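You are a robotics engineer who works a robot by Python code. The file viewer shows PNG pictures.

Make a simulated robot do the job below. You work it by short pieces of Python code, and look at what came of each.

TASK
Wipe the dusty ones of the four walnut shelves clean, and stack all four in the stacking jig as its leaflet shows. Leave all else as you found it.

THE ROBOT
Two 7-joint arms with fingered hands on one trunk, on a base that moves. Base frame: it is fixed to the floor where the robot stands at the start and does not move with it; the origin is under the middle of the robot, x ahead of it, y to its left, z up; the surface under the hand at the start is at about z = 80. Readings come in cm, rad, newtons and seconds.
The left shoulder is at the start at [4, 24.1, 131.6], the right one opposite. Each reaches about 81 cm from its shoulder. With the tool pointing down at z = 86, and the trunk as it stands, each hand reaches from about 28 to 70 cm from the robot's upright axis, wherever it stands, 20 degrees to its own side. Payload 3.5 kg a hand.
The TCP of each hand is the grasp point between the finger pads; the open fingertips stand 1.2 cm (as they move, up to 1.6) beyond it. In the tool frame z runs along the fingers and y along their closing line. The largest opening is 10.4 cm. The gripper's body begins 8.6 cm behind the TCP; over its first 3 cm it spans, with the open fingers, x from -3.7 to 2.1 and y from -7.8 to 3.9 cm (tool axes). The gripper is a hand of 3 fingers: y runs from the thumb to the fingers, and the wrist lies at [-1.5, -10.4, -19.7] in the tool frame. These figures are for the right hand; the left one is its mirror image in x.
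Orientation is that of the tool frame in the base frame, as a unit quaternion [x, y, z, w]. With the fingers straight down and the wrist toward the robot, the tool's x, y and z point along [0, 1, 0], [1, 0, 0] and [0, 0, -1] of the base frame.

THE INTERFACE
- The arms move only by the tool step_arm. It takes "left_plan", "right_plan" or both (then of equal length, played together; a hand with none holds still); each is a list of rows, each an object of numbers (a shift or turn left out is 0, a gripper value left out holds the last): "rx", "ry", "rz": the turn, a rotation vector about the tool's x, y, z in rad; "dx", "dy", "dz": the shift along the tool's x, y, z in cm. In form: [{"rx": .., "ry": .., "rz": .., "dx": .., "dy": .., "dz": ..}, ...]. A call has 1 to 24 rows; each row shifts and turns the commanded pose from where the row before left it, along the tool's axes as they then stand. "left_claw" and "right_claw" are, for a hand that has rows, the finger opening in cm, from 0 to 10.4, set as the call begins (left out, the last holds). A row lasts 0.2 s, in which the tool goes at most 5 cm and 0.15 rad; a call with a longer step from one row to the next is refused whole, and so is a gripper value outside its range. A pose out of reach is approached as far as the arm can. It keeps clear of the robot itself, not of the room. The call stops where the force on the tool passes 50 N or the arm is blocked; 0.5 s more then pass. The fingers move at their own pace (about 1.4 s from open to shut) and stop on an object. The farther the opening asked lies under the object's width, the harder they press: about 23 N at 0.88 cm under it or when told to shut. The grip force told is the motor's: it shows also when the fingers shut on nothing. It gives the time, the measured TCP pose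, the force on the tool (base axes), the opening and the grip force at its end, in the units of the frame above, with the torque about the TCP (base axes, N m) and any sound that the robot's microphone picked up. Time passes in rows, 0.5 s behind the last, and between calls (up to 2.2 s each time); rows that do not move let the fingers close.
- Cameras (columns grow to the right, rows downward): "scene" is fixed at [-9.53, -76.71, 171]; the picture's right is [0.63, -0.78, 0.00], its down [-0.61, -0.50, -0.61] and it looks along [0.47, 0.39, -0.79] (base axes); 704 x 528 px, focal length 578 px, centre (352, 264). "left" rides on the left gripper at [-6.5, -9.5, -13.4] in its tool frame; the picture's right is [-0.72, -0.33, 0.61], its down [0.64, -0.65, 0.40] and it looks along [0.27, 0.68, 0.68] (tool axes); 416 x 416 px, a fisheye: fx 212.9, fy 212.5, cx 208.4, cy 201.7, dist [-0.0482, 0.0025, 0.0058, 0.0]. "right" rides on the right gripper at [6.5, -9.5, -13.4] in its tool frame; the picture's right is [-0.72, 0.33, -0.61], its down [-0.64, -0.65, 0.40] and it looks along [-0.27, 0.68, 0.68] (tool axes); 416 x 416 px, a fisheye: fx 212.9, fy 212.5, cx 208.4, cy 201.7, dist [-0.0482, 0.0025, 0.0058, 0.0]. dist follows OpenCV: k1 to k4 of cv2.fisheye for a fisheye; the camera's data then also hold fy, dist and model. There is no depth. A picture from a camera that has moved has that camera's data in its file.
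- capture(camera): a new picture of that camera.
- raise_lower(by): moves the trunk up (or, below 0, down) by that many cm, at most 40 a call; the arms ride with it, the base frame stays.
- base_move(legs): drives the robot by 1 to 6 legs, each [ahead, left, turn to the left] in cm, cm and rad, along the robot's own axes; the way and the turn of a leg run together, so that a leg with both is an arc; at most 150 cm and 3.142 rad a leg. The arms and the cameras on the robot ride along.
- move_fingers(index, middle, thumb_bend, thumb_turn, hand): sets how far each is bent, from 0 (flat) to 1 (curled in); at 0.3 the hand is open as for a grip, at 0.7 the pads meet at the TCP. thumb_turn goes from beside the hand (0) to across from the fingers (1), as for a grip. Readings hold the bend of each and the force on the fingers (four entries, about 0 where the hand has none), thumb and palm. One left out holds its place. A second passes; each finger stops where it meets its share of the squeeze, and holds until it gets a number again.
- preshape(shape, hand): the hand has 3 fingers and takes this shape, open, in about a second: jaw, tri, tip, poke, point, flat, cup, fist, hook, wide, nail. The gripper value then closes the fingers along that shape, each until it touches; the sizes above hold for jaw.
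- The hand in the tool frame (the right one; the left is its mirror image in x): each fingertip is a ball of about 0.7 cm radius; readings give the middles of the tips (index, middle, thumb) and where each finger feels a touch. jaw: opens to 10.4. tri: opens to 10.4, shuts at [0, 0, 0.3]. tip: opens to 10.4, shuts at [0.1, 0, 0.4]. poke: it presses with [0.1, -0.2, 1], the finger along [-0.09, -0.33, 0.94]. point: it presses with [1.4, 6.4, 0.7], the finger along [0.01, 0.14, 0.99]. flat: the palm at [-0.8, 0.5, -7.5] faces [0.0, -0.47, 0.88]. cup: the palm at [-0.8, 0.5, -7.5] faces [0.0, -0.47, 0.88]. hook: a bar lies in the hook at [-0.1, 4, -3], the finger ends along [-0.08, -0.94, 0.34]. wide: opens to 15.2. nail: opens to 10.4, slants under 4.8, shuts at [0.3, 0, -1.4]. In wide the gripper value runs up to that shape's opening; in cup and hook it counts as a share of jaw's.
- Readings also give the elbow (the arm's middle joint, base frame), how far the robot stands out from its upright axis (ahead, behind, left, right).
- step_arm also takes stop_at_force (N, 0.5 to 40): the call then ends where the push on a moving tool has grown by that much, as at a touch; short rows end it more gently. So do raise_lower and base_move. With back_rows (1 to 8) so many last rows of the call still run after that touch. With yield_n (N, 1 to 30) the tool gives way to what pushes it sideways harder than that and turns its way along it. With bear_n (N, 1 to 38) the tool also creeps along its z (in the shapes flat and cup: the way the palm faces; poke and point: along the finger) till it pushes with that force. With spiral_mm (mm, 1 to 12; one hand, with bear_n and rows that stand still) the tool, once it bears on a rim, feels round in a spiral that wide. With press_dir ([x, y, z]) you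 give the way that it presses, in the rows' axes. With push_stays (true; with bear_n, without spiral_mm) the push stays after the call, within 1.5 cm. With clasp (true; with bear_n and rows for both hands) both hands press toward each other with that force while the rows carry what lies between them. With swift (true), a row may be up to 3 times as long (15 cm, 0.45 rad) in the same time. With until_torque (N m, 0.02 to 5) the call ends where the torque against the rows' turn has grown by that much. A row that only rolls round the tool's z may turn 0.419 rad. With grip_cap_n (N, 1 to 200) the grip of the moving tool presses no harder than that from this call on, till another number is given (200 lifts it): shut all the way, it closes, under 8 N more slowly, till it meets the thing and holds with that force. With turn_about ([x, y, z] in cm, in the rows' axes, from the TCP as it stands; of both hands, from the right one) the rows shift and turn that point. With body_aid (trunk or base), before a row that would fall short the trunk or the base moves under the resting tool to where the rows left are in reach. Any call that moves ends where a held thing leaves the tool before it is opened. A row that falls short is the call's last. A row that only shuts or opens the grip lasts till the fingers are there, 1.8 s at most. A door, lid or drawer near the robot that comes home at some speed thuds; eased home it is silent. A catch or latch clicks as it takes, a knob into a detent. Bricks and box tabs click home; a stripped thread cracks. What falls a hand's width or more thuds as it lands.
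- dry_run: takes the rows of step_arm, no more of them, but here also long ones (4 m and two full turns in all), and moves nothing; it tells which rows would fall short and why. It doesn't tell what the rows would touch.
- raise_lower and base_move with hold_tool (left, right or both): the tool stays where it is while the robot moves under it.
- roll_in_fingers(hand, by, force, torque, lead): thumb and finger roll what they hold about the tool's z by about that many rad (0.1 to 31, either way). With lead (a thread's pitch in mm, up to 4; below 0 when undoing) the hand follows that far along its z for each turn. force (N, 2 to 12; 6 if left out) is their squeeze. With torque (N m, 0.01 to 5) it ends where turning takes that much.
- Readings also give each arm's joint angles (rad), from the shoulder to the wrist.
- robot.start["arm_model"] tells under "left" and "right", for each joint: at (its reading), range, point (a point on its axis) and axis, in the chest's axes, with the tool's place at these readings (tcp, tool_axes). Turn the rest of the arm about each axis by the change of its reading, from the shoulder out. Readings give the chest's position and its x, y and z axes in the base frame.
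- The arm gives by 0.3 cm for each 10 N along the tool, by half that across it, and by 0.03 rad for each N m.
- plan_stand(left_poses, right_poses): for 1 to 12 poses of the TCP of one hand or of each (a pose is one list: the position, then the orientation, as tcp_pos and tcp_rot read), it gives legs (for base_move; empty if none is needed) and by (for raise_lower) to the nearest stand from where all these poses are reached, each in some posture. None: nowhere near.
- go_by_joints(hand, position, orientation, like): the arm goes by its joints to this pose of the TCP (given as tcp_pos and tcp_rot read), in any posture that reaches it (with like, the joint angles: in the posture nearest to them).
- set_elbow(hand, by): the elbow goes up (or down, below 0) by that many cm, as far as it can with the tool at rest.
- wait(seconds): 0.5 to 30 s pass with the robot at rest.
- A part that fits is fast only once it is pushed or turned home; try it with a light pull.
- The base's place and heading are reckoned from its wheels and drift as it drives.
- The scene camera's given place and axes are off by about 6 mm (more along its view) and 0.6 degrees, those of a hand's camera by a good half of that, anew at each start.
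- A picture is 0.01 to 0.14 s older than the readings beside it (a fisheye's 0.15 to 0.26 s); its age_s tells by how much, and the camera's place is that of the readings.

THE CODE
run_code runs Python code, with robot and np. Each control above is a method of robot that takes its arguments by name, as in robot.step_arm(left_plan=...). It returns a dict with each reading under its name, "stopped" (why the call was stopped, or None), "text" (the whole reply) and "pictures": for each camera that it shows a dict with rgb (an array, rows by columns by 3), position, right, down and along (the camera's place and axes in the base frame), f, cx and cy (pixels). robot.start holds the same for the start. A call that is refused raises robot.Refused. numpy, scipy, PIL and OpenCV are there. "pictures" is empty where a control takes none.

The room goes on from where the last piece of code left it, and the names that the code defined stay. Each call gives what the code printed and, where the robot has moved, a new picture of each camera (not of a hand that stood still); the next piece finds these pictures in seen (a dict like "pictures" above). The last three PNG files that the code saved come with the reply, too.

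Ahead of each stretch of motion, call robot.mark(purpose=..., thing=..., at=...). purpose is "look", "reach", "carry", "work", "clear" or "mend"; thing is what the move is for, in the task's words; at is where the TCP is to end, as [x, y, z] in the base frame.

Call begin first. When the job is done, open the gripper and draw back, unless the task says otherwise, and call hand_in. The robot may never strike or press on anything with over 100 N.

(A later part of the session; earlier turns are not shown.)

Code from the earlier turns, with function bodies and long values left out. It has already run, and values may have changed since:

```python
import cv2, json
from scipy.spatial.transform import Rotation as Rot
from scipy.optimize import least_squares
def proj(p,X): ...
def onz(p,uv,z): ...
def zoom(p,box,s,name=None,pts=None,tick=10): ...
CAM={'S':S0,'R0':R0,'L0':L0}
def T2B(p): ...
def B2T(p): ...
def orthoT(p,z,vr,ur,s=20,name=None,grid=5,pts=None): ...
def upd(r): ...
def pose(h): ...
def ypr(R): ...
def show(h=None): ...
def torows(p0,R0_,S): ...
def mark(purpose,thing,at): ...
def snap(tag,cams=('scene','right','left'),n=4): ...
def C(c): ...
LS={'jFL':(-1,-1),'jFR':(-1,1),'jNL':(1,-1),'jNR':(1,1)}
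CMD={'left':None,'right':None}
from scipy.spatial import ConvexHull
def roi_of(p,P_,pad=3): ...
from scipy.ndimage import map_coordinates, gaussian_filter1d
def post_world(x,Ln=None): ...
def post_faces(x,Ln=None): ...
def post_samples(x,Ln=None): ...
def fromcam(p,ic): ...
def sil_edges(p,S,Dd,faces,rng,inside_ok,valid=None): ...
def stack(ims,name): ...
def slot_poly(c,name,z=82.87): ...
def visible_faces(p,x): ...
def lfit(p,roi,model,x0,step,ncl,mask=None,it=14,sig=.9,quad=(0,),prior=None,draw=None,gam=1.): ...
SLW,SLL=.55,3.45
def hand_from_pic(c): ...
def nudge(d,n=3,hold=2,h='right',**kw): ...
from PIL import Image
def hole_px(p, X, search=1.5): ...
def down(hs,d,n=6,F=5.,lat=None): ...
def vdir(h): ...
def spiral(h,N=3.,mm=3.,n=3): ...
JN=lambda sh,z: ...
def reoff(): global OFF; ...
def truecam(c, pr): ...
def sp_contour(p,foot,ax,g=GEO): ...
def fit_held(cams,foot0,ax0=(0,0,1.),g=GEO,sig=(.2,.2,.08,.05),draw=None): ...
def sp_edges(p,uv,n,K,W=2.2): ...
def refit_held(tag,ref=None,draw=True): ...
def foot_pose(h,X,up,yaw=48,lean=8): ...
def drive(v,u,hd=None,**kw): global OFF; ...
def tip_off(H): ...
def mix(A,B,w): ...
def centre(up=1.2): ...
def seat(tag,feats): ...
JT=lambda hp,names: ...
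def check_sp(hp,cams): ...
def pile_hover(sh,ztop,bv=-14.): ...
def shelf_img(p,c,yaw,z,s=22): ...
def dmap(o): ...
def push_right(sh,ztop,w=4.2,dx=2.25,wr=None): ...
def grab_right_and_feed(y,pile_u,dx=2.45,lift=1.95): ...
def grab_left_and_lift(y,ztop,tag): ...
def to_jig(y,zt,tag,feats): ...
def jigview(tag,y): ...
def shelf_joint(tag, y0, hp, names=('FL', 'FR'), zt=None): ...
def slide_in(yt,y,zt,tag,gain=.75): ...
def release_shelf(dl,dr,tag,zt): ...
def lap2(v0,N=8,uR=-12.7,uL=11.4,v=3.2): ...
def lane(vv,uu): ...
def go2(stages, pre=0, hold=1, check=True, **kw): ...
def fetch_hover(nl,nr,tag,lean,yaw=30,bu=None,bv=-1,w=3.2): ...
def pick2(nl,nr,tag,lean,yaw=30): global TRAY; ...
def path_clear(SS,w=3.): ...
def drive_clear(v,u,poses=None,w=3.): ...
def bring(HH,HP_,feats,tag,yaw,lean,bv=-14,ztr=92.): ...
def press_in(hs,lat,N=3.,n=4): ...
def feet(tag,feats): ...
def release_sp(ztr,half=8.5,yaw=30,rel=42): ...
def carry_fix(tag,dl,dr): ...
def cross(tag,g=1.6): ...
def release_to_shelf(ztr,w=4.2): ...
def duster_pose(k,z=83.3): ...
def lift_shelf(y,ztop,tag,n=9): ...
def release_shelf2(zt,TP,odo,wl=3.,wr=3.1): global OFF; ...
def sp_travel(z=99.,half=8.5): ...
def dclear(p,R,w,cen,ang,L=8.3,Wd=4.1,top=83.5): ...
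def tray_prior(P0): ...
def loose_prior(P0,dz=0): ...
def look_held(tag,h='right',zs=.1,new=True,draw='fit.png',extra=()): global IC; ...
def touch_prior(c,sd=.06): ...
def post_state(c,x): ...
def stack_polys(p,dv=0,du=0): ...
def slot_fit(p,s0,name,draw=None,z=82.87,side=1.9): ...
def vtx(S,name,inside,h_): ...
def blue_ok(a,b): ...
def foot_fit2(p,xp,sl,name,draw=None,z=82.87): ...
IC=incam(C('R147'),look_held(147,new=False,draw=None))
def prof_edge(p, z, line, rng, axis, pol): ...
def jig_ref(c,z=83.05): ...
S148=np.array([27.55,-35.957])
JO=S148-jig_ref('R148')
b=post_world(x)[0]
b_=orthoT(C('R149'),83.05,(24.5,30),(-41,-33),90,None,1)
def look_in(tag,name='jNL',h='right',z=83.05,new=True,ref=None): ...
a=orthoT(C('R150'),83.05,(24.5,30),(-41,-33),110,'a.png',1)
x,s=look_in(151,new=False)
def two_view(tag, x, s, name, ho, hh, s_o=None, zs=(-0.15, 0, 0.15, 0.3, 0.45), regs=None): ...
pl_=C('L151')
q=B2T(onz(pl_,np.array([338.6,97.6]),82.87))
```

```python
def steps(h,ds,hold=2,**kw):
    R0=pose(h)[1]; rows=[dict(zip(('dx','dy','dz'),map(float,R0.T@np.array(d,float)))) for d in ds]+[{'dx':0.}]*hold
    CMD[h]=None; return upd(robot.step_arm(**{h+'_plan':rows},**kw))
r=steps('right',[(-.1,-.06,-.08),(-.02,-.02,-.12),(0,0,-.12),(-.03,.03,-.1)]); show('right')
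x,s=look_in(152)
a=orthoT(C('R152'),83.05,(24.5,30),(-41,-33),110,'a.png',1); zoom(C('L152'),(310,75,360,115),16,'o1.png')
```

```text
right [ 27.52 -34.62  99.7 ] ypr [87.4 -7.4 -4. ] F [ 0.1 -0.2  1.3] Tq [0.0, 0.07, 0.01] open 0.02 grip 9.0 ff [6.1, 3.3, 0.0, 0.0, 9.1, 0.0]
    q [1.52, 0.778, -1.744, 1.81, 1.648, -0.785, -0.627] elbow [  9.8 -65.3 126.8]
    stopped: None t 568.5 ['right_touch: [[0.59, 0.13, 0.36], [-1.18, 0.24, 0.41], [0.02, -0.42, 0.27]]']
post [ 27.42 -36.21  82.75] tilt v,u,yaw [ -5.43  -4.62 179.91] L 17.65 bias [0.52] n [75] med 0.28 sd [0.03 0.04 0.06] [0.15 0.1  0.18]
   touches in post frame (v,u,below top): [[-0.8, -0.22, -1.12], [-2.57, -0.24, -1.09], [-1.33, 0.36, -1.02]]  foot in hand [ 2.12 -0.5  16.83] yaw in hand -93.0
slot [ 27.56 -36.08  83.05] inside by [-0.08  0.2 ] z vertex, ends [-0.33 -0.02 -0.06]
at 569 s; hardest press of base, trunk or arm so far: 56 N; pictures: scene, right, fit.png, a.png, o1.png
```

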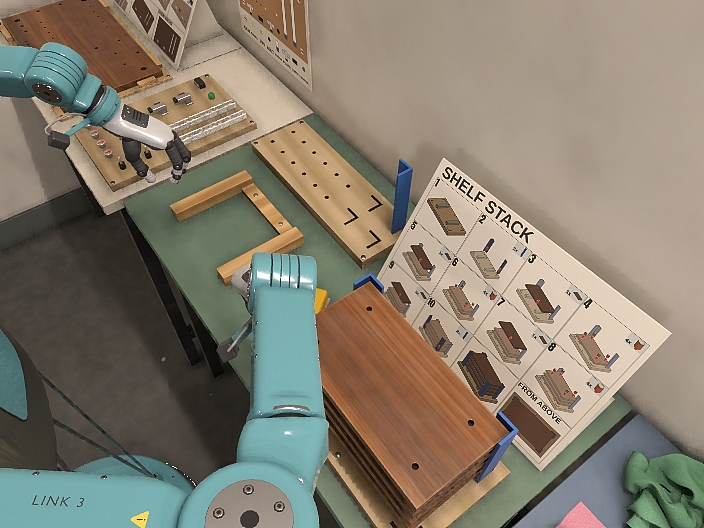

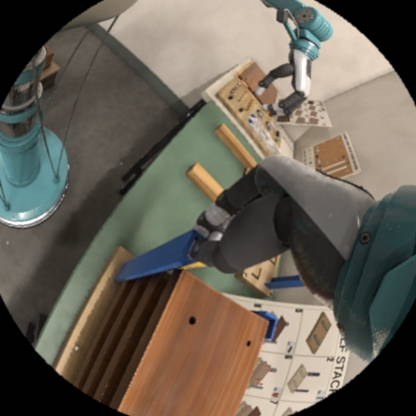

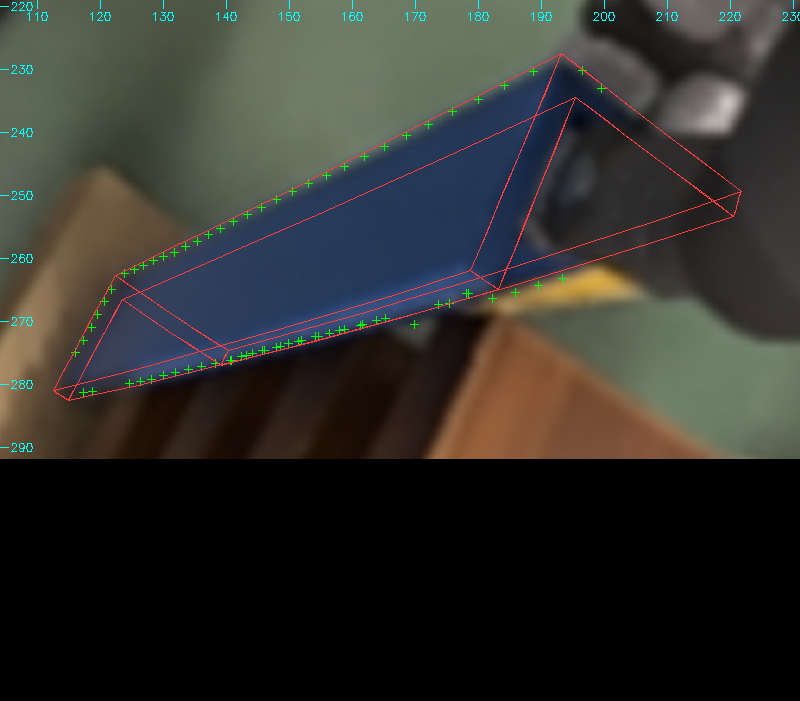

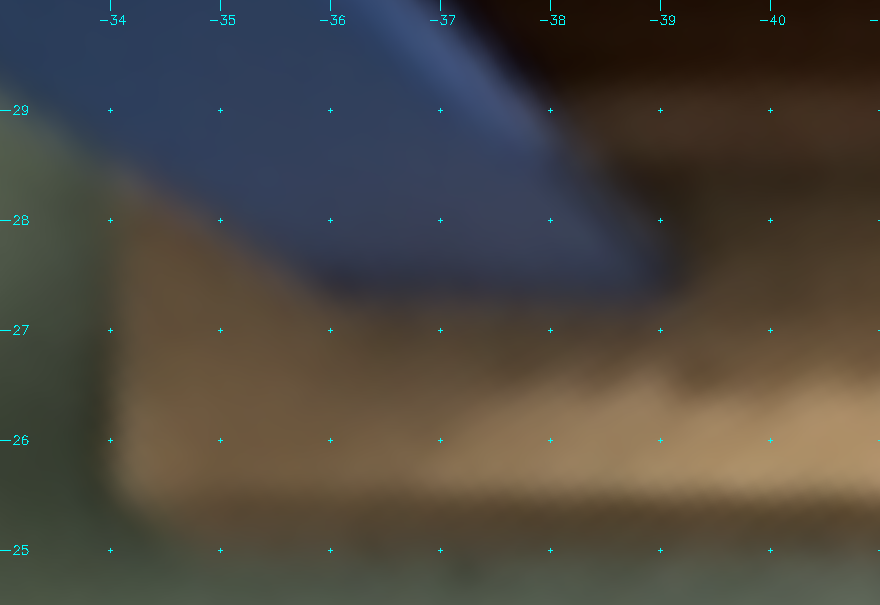

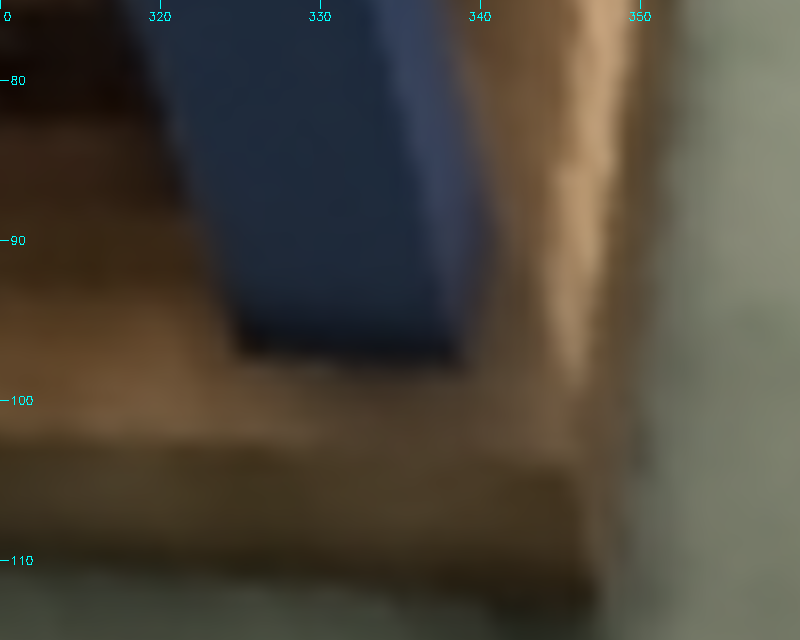

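```python
def fit_post2(p,x0,prior,foot=False,bias=-.03,draw=None,rngs=(3,2,1.5,1.5),zmin=.8):
    x=np.array(x0[:6],float)
    for rng in rngs:
        S,Dd=post_samples(x); F=post_faces(x); e=sil_edges(p,S,Dd,F,rng,blue_ok)
        hgt=(S-x[:3])@post_world(x)[2][:,2]
        if not foot: e=[a for a in e if hgt[a[0]]>zmin]
        I=[i for i,_,_ in e]; Q=np.array([q for _,q,_ in e]); N=np.array([n for _,_,n in e])
        def res(y):
            S,_=post_samples(y); return np.r_[(((proj(p,T2B(S[I]))-Q)*N).sum(1)-bias)/.25,(y-x0[:6])/np.array([2,2,2,.2,.2,.3]),prior(y)]
        so=least_squares(res,x,loss='cauchy',f_scale=1.5); x=so.x
    sd=np.sqrt(np.diag(np.linalg.inv(so.jac.T@so.jac)))
    print('post',x[:3].round(2),'tilt',np.degrees(x[3:6]).round(2),'n',len(e),'med',np.median(np.abs(so.fun)).round(2),'sd',sd[:3].round(2),np.degrees(sd[3:6]).round(2))
    if draw:
        r=roi_of(p,np.vstack(post_faces(x)),8); s=min(900/(r[3]-r[1]),1300/(r[2]-r[0])); im=zoom(p,r,s,None,Q)
        for Fc in post_faces(x): cv2.polylines(im,[np.round((proj(p,T2B(Fc))-r[:2])*s).astype(np.int32)],True,(255,60,60),1)
        Image.fromarray(im).save(draw)
    return x
for tag in (147,148,149,151,152):
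    c='R%d'%tag; p=C(c); x0=fromcam(p,IC); tp=touch_prior(c,.1)
    x=fit_post2(p,x0,lambda y:[(y[2]-x0[2])/.15]+tp(y),draw='fit.png'); post_state(c,x)
    if tag>147:
        s=np.r_[jig_ref(c,82.85)+JO+[-.05,-.045][::1]*np.array([0,0]),82.85]; b=post_world(x)[0]
        print('   slot',s.round(2),'inside',((b[0]-s)[:2]*LS['jNL']+SLW/2).round(2),(b[[0,1,5],2]-82.85).round(2))
A=[zoom(C('R%d'%t),(105,215,215,295),7,tick=0) for t in (149,151,152)]; stack(A,'a.png')
```

```text
post [ 23.55 -32.2   85.09] tilt [  -1.      1.25 -178.88] n 72 med 0.37 sd [0.05 0.06 0.06] [0.3  0.22 0.17]
   touches in post frame (v,u,below top): [[-0.68, -0.31, -1.17], [-2.5, -0.34, -1.14], [-1.25, 0.21, -1.09]]  foot in hand [ 1.82 -0.63 16.86] yaw in hand -93.2
post [ 27.62 -35.92  84.36] tilt [ -4.51  -5.71 179.87] n 72 med 0.3 sd [0.05 0.06 0.05] [0.26 0.22 0.15]
   touches in post frame (v,u,below top): [[-0.71, -0.26, -1.12], [-2.53, -0.27, -1.12], [-1.3, 0.11, -1.04]]  foot in hand [ 1.82 -0.38 16.88] yaw in hand -92.9
   slot [ 27.59 -35.9   82.85] inside [0.09 0.08] [1.47 1.73 1.8 ]
post [ 27.72 -36.17  83.15] tilt [ -4.51  -5.57 179.64] n 72 med 0.41 sd [0.05 0.06 0.06] [0.28 0.23 0.16]
   touches in post frame (v,u,below top): [[-0.67, -0.32, -1.16], [-2.64, -0.36, -1.1], [-1.26, 0.19, -1.11]]  foot in hand [ 1.88 -0.36 16.85] yaw in hand -92.7
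   slot [ 27.78 -36.12  82.85] inside [0.01 0.11] [0.26 0.52 0.59]
post [ 27.98 -35.85  83.05] tilt [ -4.16  -5.91 179.83] n 67 med 0.35 sd [0.05 0.06 0.05] [0.26 0.22 0.15]
   touches in post frame (v,u,below top): [[-0.69, -0.29, -1.16], [-2.51, -0.33, -1.08], [-1.29, 0.21, -1.02]]  foot in hand [ 1.76 -0.23 16.89] yaw in hand -92.7
   slot [ 27.68 -35.94  82.85] inside [ 0.36 -0.02] [0.17 0.41 0.51]
post [ 28.02 -35.5   82.58] tilt [ -3.35  -6.27 179.81] n 67 med 0.48 sd [0.05 0.07 0.11] [0.42 0.31 0.23]
   touches in post frame (v,u,below top): [[-0.69, -0.1, -0.97], [-2.46, -0.12, -0.99], [-1.23, 0.48, -0.86]]  foot in hand [ 1.58  0.26 17.02] yaw in hand -92.7
   slot [ 27.61 -36.02  82.85] inside [ 0.48 -0.45] [-0.3  -0.11  0.06]
at 569 s; hardest press of base, trunk or arm so far: 56 N; pictures: fit.png, a.png
```

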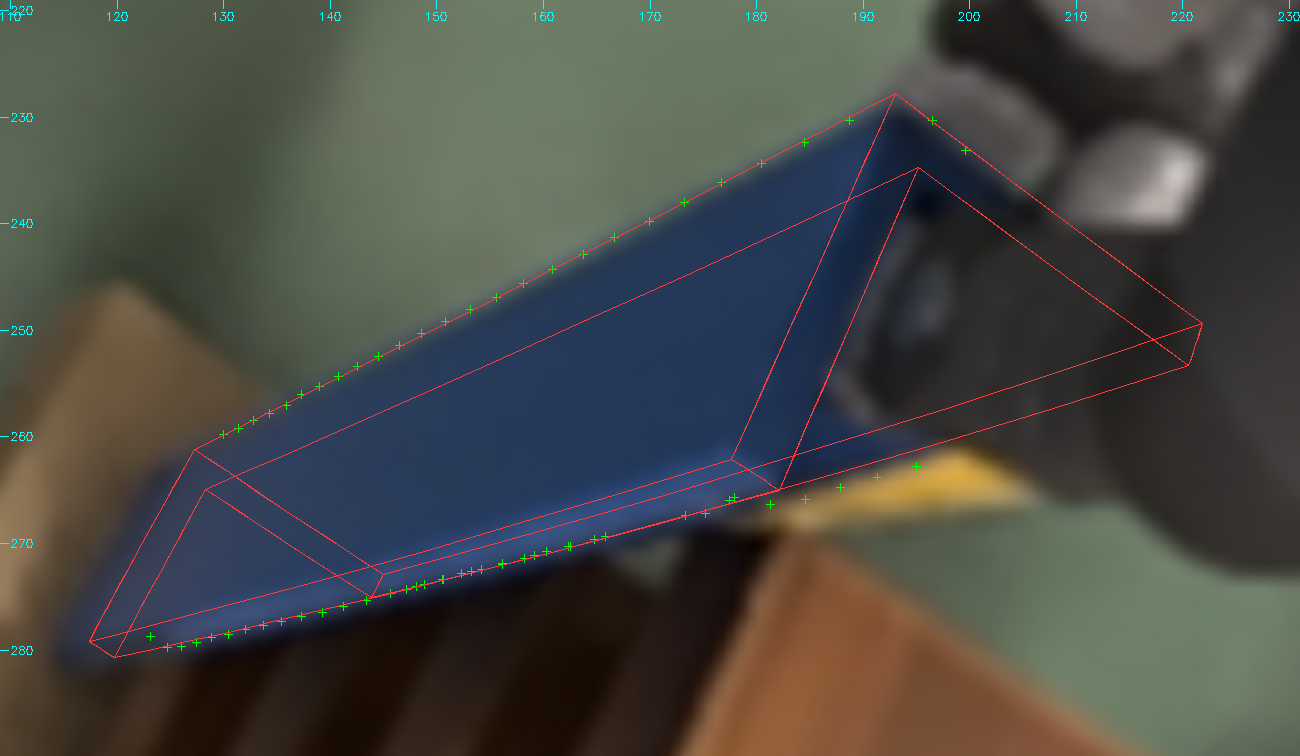

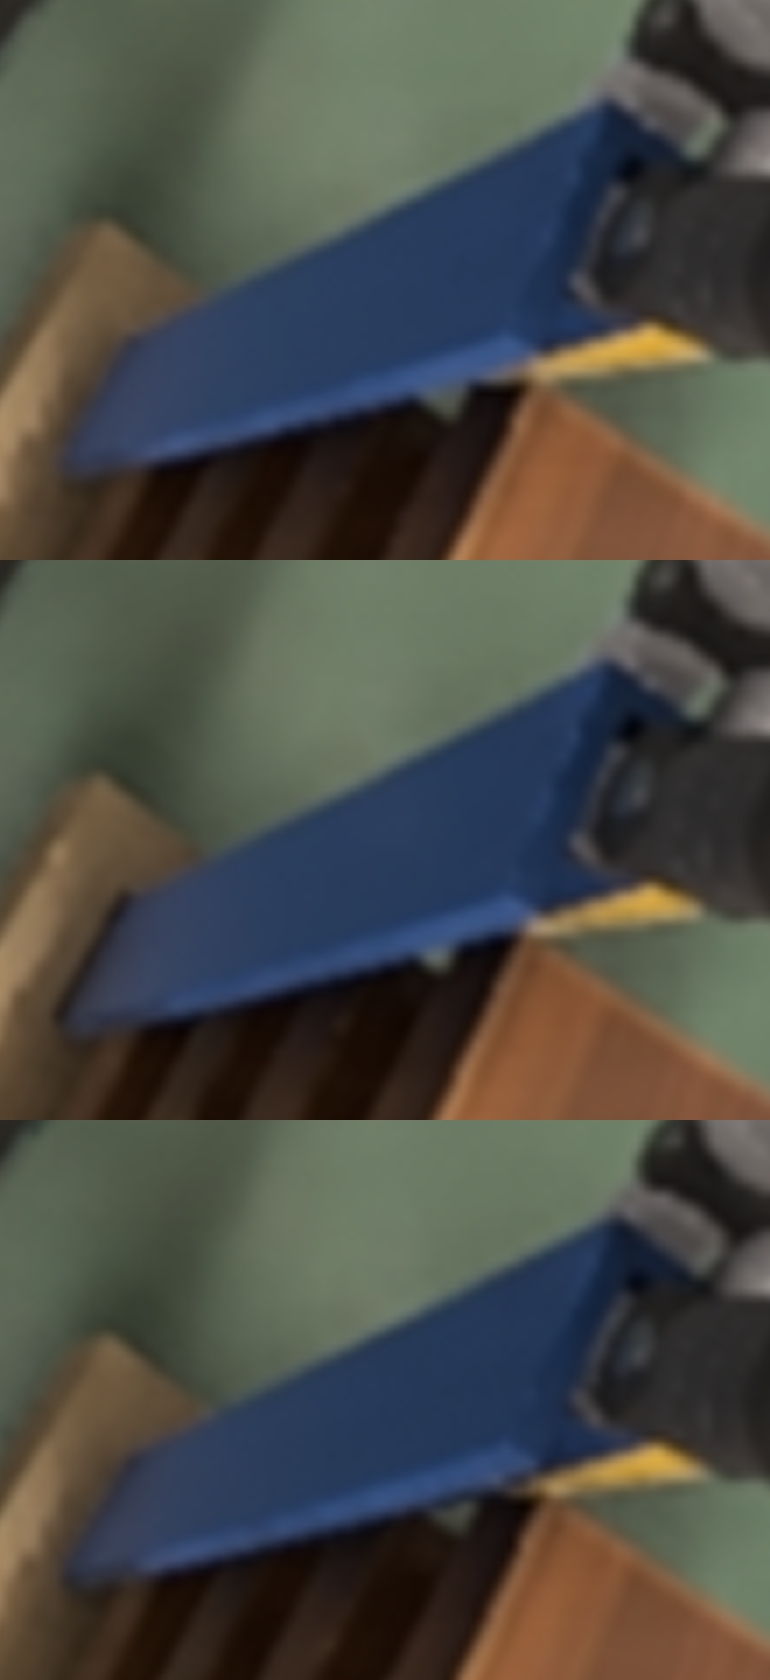

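```python
snap(153,('right','left'),16)
def enh(im,g=.7,k=1.5): return (255*np.clip((im/255.*k),0,1)**g).astype(np.uint8)
A=[enh(zoom(C('L%d'%t),(318,80,346,104),18,tick=0)) for t in (148,149,151,153)]
Image.fromarray(np.vstack([np.hstack(A[:2]),np.hstack(A[2:])])).save('a.png')
A=[enh(zoom(C('L%d'%t),(280,5,335,50),10,tick=0)) for t in (148,149,151,153)]
Image.fromarray(np.vstack([np.hstack(A[:2]),np.hstack(A[2:])])).save('o1.png')
A=[enh(zoom(C('R%d'%t),(106,256,136,288),17,tick=0)) for t in (148,149,151,153)]
Image.fromarray(np.vstack([np.hstack(A[:2]),np.hstack(A[2:])])).save('o2.png')
for t in (148,149,151,153): print(t,hand_from_pic('L%d'%t)[0].round(2),hand_from_pic('R%d'%t)[0].round(2),CAM['R%d'%t]['state']['right_fingertips'])
```

```text
148 [ 27.6    0.52 100.3 ] [ 27.32 -34.39 101.26] [[0.77, 0.58, 0.42], [-1.13, 0.7, 0.38], [0.09, -0.92, 0.3]]
149 [ 27.61   0.52 100.3 ] [ 27.46 -34.63 100.03] [[0.77, 0.58, 0.42], [-1.13, 0.7, 0.38], [0.09, -0.92, 0.3]]
151 [ 27.61   0.52 100.3 ] [ 27.61 -34.43  99.97] [[0.77, 0.58, 0.42], [-1.13, 0.7, 0.38], [0.09, -0.92, 0.3]]
153 [ 27.6    0.53 100.3 ] [ 27.42 -34.56  99.64] [[0.64, 0.62, 0.36], [-1.13, 0.7, 0.38], [0.09, -0.92, 0.3]]
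at 569 s; hardest press of base, trunk or arm so far: 56 N; pictures: a.png, o1.png, o2.png
```

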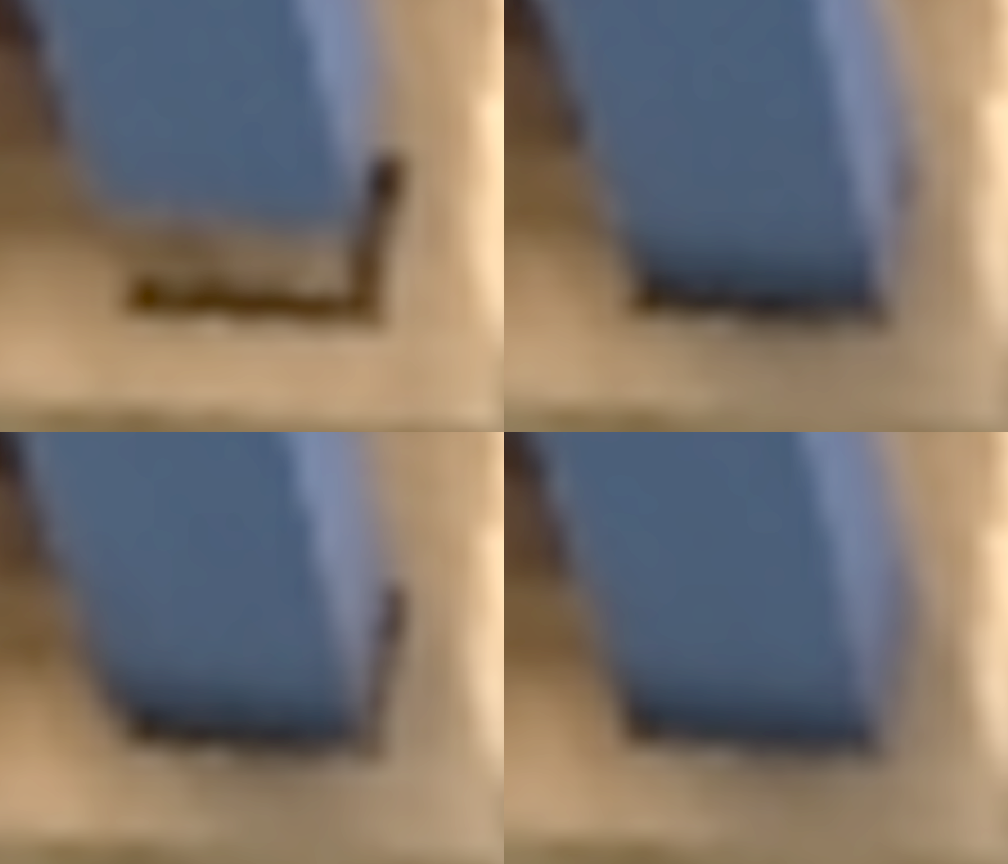

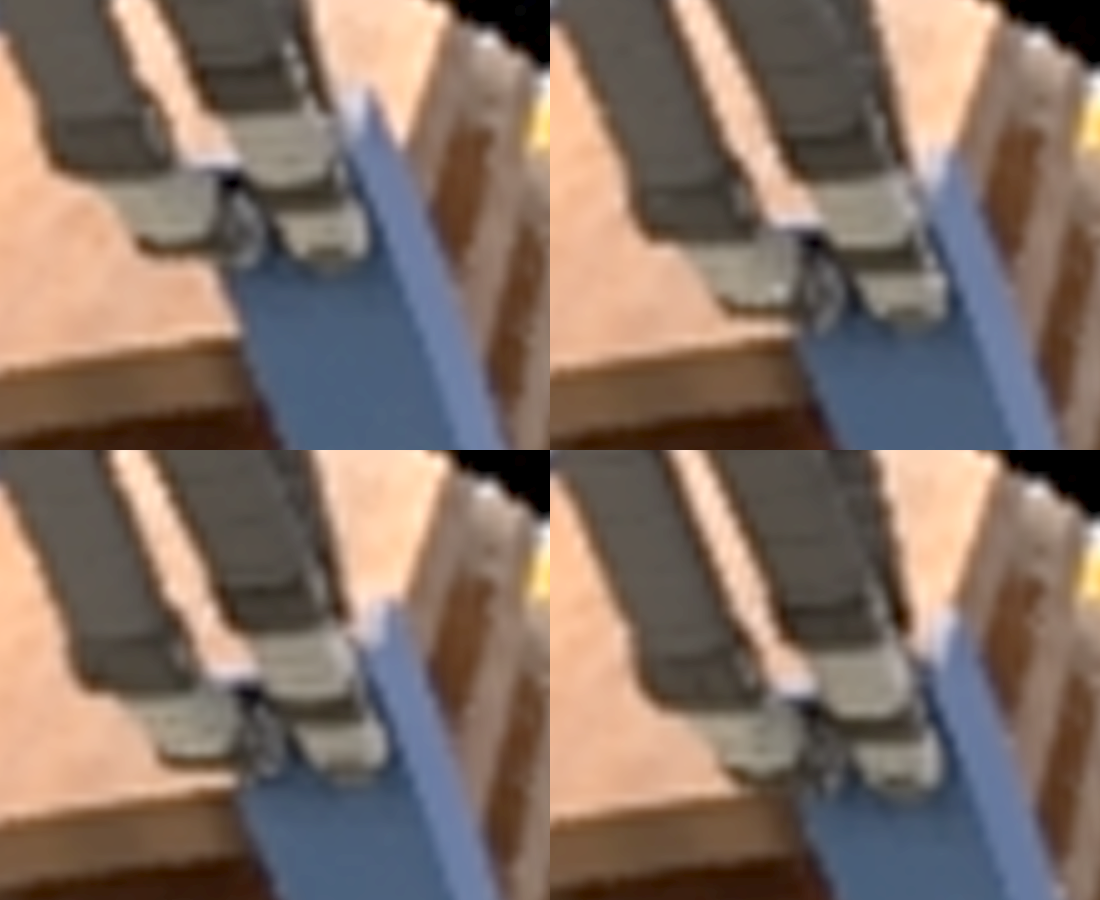

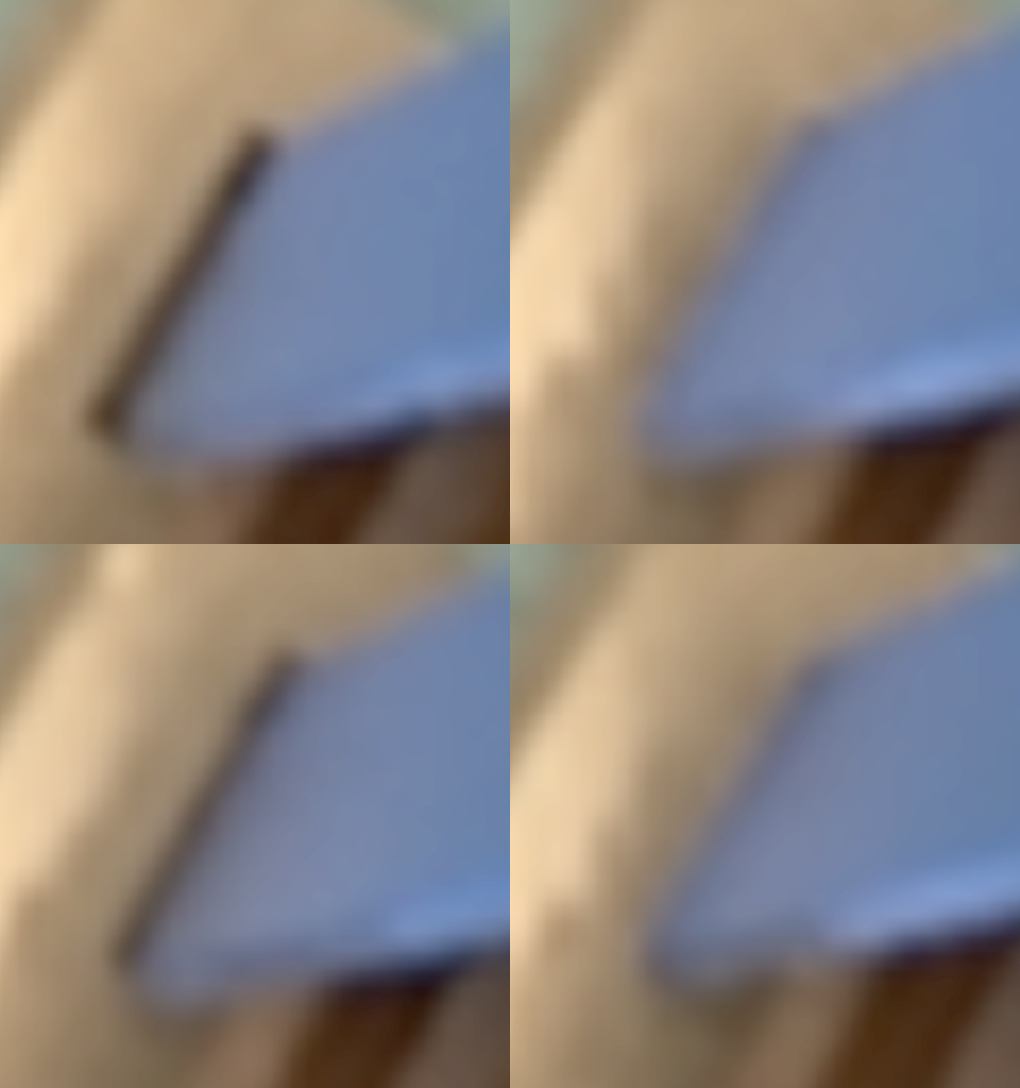

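```python
p=C('L148'); x148=fit_post2(C('R148'),fromcam(C('R148'),IC),lambda y:[(y[2]-84.34)/.05],foot=True)
so=np.array([27.73,-36.1,82.87]); dr=[]
for zj in (82.87,83.05):
    sR=np.r_[jig_ref('R148',zj)+JO,zj]
    xx=np.array(x148); xx[:2]+=so[:2]-sR[:2]; xx[2]+=82.87-zj
    sp=slot_poly(so,'jNL'); roi=roi_of(p,np.vstack([post_world(xx)[0],sp]),5)
    m=np.zeros((roi[3]-roi[1],roi[2]-roi[0]),np.uint8); allp=np.vstack([proj(p,T2B(post_world(xx)[0][[0,5]])),proj(p,T2B(sp))])-roi[:2]
    cv2.fillPoly(m,[np.round(allp[ConvexHull(allp).vertices]).astype(np.int32)],1); m=cv2.dilate(m,cv2.getStructuringElement(cv2.MORPH_ELLIPSE,(5,5)))
    def model(y):
        x2=np.array(xx); x2[:3]+=[y[0]+y[2]-so[0],y[3]-so[1],y[1]]; return [(slot_poly(y[2:4],'jNL'),1)]+visible_faces(p,x2)
    y,rms=lfit(p,roi,model,np.r_[0,0,so[:2]],[.04,.04,.04,.06],8,m,draw=dr)
    print(zj,'right-cam inside',((post_world(x148)[0][0]-sR)[:2]*LS['jNL']+SLW/2).round(2),'gap',(post_world(x148)[0][0,2]-zj).round(2),'left says dv,dz',y[:2].round(3),'slot',y[2:].round(2),rms)
stack(dr,'o1.png')
# descent of the post's top in the left camera
def shift(a,b,box):
    A=zoom(C(a),box,6,tick=0).astype(np.float32).mean(2); B=zoom(C(b),(box[0]-8,box[1]-8,box[2]+8,box[3]+8),6,tick=0).astype(np.float32).mean(2)
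    s=cv2.matchTemplate(B,A,cv2.TM_CCOEFF_NORMED); j=np.unravel_index(s.argmax(),s.shape); return (np.array(j[::-1])/6-8).round(2),s.max().round(2)
for t in (149,151,153): print(t,shift('L148','L%d'%t,(298,19,317,33)))
X=np.array([27.3,-34.5,99.5]); print([ (proj(p,T2B(X+d))-proj(p,T2B(X))).round(2) for d in np.eye(3)])
```

```text
post [ 27.58 -35.96  84.34] tilt [ -4.7   -5.53 179.83] n 84 med 0.33 sd [0.02 0.02 0.04] [0.12 0.09 0.14]
82.87 right-cam inside [0.05 0.12] gap 1.43 left says dv,dz [-0.05  -0.188] slot [ 27.7  -36.09] 2.7906612862936884
83.05 right-cam inside [0.09 0.07] gap 1.25 left says dv,dz [-0.089  0.021] slot [ 27.69 -36.09] 2.837882376249973
149 (array([3.17, 6.  ]), np.float32(0.94))
151 (array([2.  , 6.17]), np.float32(0.94))
153 (array([3., 8.]), np.float32(0.81))
[array([-5.29,  0.66]), array([-0.84,  2.25]), array([-2.38, -4.83])]
at 569 s; hardest press of base, trunk or arm so far: 56 N; pictures: o1.png
```

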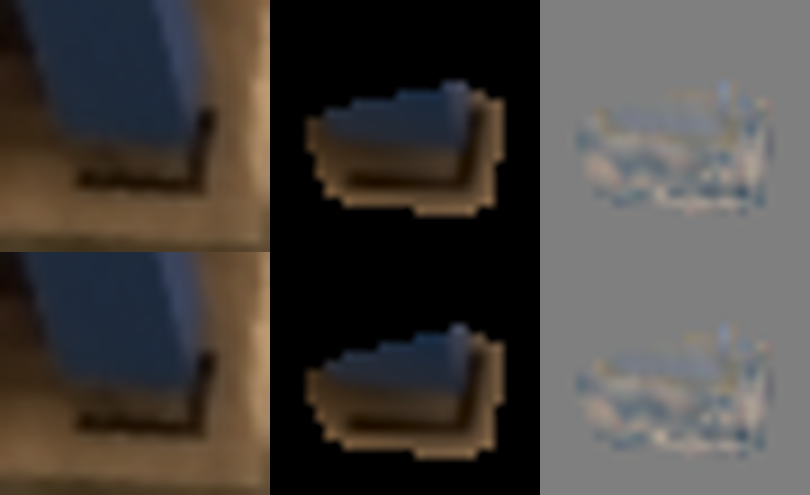

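```python
mark('work','front post',(28.9,-36.2,98.7))
xe=np.array([27.55,-36.15,82.87,np.radians(-4.9),np.radians(-5.1),np.radians(178.8)])
CMD['right']=None
p0,R0=pose('right'); pp,_=hand_from_pic('R153'); xe[:3]+=p0-pp
b0=post_world(xe)[0][0]
def about(b0,p,R,rv,dz=0): Q=Rot.from_rotvec(rv); return (b0+Q.apply(p-b0)+[0,0,dz],Q.as_matrix()@R)
S=[about(b0,p0,R0,np.radians([0,0,a])) for a in (1.,2.,2.2)]
S+=[about(b0,*S[2],np.radians([4.9,5.1,0])*t,-.1*t) for t in (.15,.3,.45)]
rows=torows(p0,R0,S)+[{'dx':0.}]
r=upd(robot.step_arm(right_plan=rows,bear_n=2)); show('right'); print(r['text'][-400:])
snap(154,('right','left'),10)
A=[enh(zoom(C('L154'),(318,80,346,104),18,tick=0)),enh(zoom(C('R154'),(106,256,136,288),17,tick=0))]; stack(A,'a.png')
print(hand_from_pic('R154')[0].round(2))
x=look_held(154,new=False,zs=.1)
```

```text
right [ 28.16 -35.27  99.16] ypr [89.1 -5.4 -1.8] F [-0.4  0.6  0.6] Tq [0.01, 0.0, 0.03] open 0.01 grip 8.6 ff [6.1, 2.9, 0.0, 0.1, 8.9, 0.0]
    q [1.475, 0.78, -1.698, 1.726, 1.78, -0.815, -0.799] elbow [  9.8 -65.6 126. ]
    stopped: None t 570.3 ['right_touch: [[0.61, 0.07, 0.39], [-1.09, 0.23, 0.46], [0.11, -0.44, 0.34]]']
125.98]
right joints allow a turn about the tool's z of: [3.142, -2.618]
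trunk travel left (down, up): [-39.5, 35.9]
robot x, y, heading: [-22.02, -15.06, -0.252]
stands out: [50.9, 24.0, 56.6, 50.0]
chest position: [-19.68, -15.52, 129.99]
chest axes: [[0.9665, -0.2483, -0.0642], [0.2488, 0.9685, -0.0001], [0.0622, -0.0159, 0.9979]]
hardest press of base, trunk or arm so far: 56 N
stops so far: 1
[ 28.1  -35.39  99.26]
post [ 27.57 -36.28  82.32] tilt v,u,yaw [  -2.65   -2.86 -178.53] L 17.65 bias [0.5] n [77] med 0.26 sd [0.03 0.04 0.07] [0.14 0.1  0.15]
   touches in post frame (v,u,below top): [[-0.79, -0.17, -1.15], [-2.49, -0.25, -1.15], [-1.26, 0.37, -1.09]]  foot in hand [ 2.12 -0.36 16.83] yaw in hand -92.7
at 570 s; hardest press of base, trunk or arm so far: 56 N; pictures: scene, right, a.png, fit.png
```

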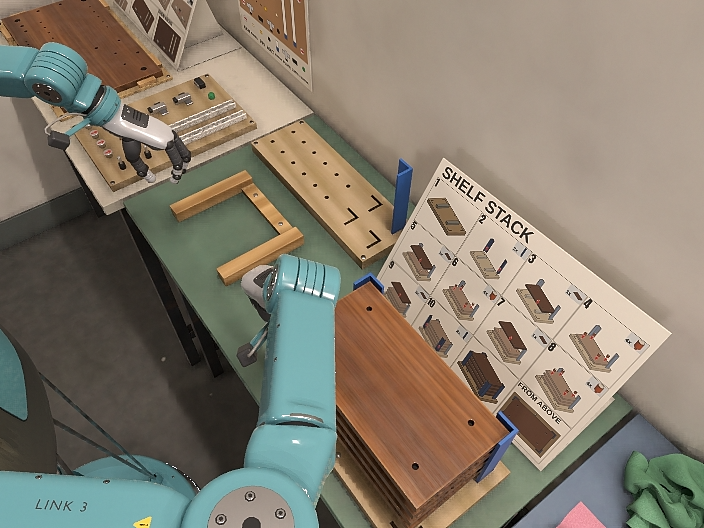

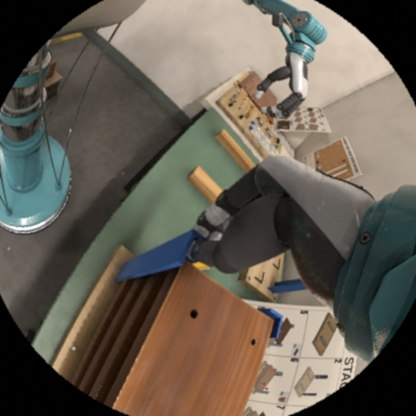

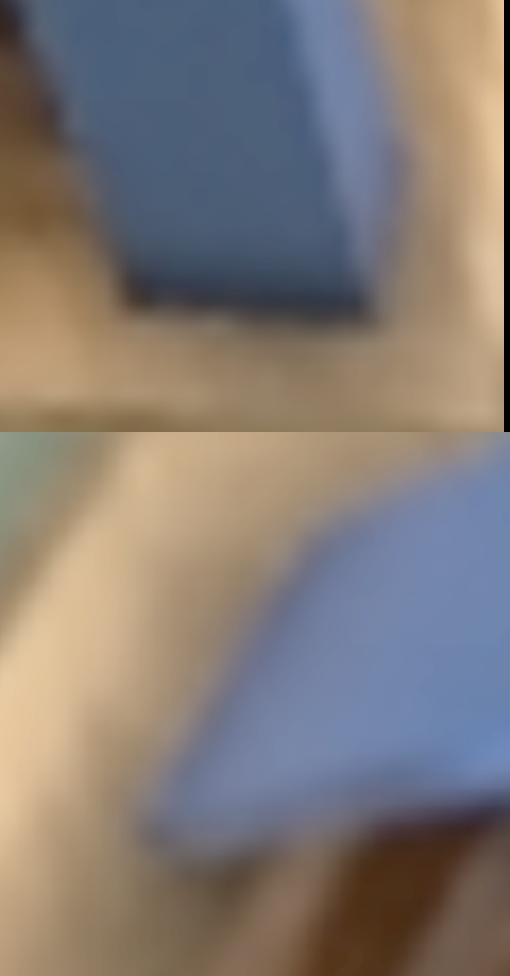

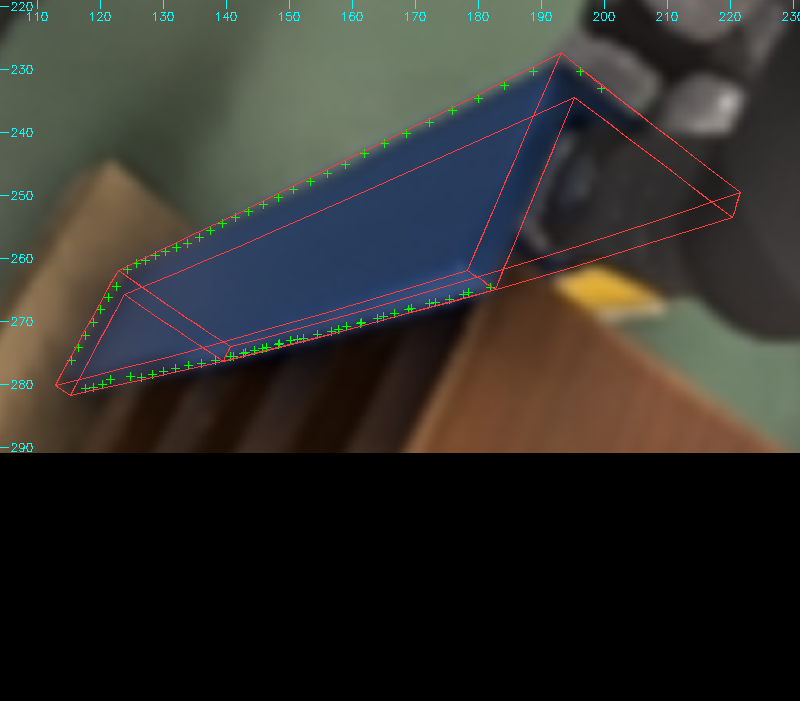

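```python
CMD['right']=None
p0,R0=pose('right'); pp,_=hand_from_pic('R154'); Rm=post_world(x)[2]
b0=x[:3]+Rm[:,2]*.7+(p0-pp)
rv=np.radians([2.65,2.86,-.7]); pe,Re=about(b0,p0,R0,rv); dz=98.72-(pe[2]-(p0-pp)[2]); print(pe.round(2),dz,ypr(Re).round(1))
S=[about(b0,p0,R0,rv*t,dz*t2) for t,t2 in ((.2,.1),(.5,.3),(.8,.55),(1,.8),(1,1))]
r=upd(robot.step_arm(right_plan=torows(p0,R0,S)+[{'dx':0.}]*2)); show('right')
snap(155,('right','left'),8); print(hand_from_pic('R155')[0].round(2))
x=look_held(155,new=False,zs=.1)
zoom(C('L155'),(270,0,370,110),8,'a.png')
```

```text
[ 28.97 -36.03  99.13] -0.5106657077608645 [88.2 -2.5  0.8]
right [ 28.84 -35.92  98.88] ypr [88.6 -2.3  0.9] F [-1.3 -1.1  2.8] Tq [-0.05, 0.03, 0.03] open 0.09 grip 8.8 ff [6.0, 3.2, 0.0, 0.1, 12.7, 0.0]
    q [1.428, 0.777, -1.648, 1.627, 1.904, -0.86, -0.925] elbow [  9.6 -65.6 125.1]
    stopped: None t 571.8 ['right_touch: [[0.68, 0.26, 0.42], [-1.1, 0.16, 0.35], [0.2, -0.58, 0.5]]']
[ 28.8  -35.95  98.95]
post [ 27.56 -36.05  81.92] tilt v,u,yaw [  -0.27   -0.37 -177.72] L 17.65 bias [0.61] n [72] med 0.3 sd [0.04 0.06 0.08] [0.18 0.12 0.18]
   touches in post frame (v,u,below top): [[-0.7, -0.27, -1.07], [-2.47, -0.05, -0.94], [-1.13, 0.6, -1.15]]  foot in hand [ 1.93 -0.39 16.95] yaw in hand -93.8
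at 572 s; hardest press of base, trunk or arm so far: 56 N; pictures: scene, right, fit.png, a.png
```

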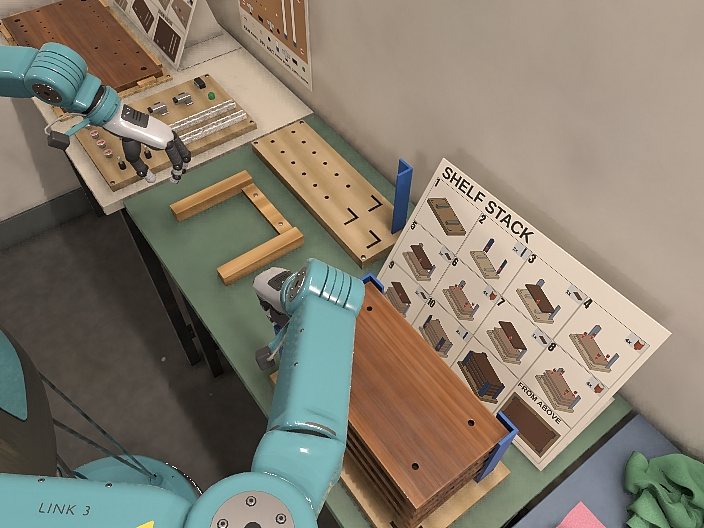

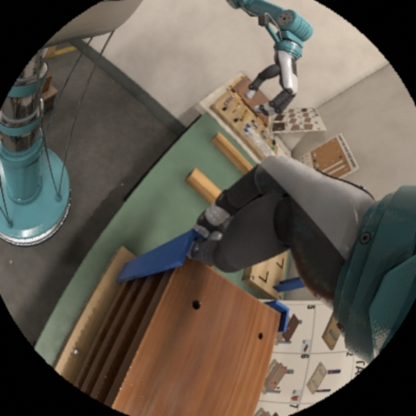

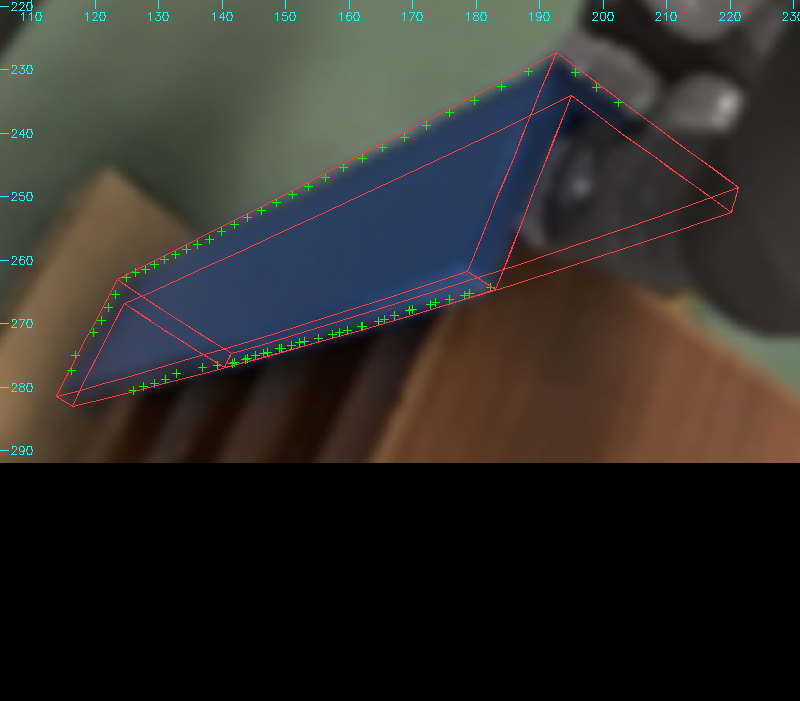

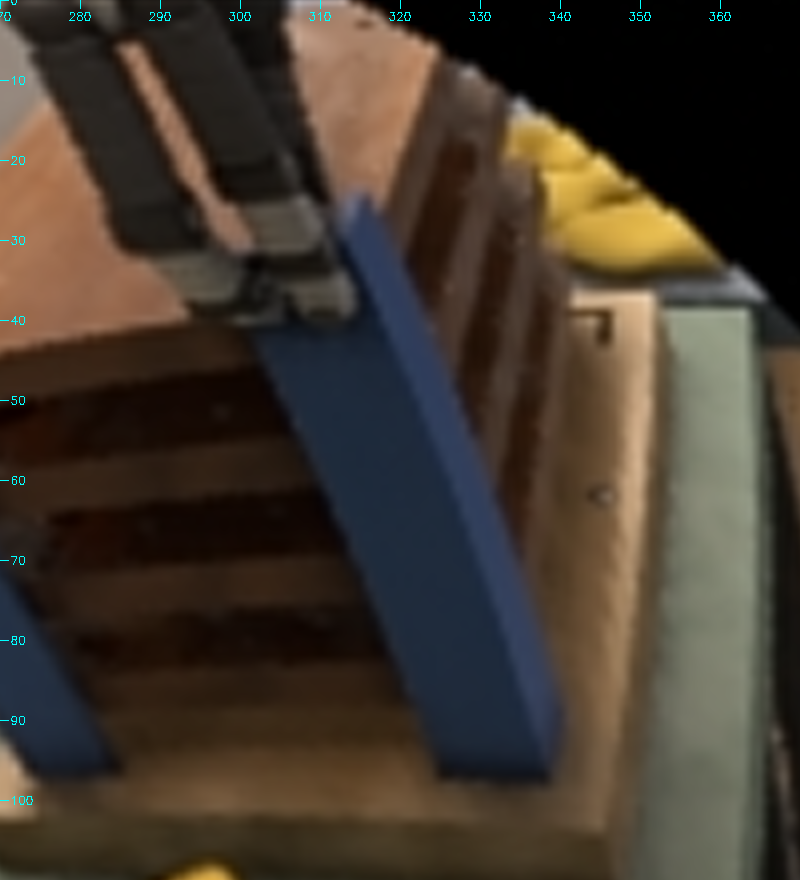

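```python
mark('clear','front post',(28.8,-36,102.5))
r=steps('right',[(0,0,.12),(0,0,.05),(0,0,0),(0,0,0),(0,0,.5),(0,0,1.1),(0,0,1.1),(0,0,.6)],hold=1,right_claw=2.4); show('right')
snap(156,('right','left'),8); print(hand_from_pic('R156')[0].round(2))
zoom(C('L156'),(250,0,370,110),8,'a.png')
p=C('R156'); xs=np.r_[27.6,-36.2,81.05,0,0,np.pi]
xs=fit_post2(p,xs,lambda y:[(y[0]-27.6)/.2,(y[1]+36.2)/.2],draw='fit.png',zmin=2.5,rngs=(5,4,3,2,1.5)); print(post_world(xs)[1].round(2))
```

```text
right [ 28.84 -36.15 102.29] ypr [88.5 -2.3  0.8] F [-0.2  0.4  0.5] Tq [0.01, -0.01, 0.03] open 2.51 grip 0.0 ff [0.0, 0.1, 0.1, 0.1, 0.1, 0.0]
    q [1.48, 0.798, -1.618, 1.667, 1.911, -0.915, -0.874] elbow [  9.4 -66.2 126.2]
    stopped: None t 573.8 []
[ 28.86 -35.94 102.1 ]
post [ 27.51 -36.19  80.35] tilt [ -1.96   1.56 181.65] n 48 med 0.24 sd [0.09 0.14 0.16] [0.72 0.47 0.44]
[[ 27.78 -35.38  97.98]
 [ 27.87 -38.7   98.09]
 [ 28.29 -38.69  98.08]
 [ 28.21 -35.79  97.98]
 [ 31.12 -35.7   97.9 ]
 [ 31.1  -35.28  97.88]]
at 574 s; hardest press of base, trunk or arm so far: 56 N; pictures: scene, right, a.png, fit.png
```

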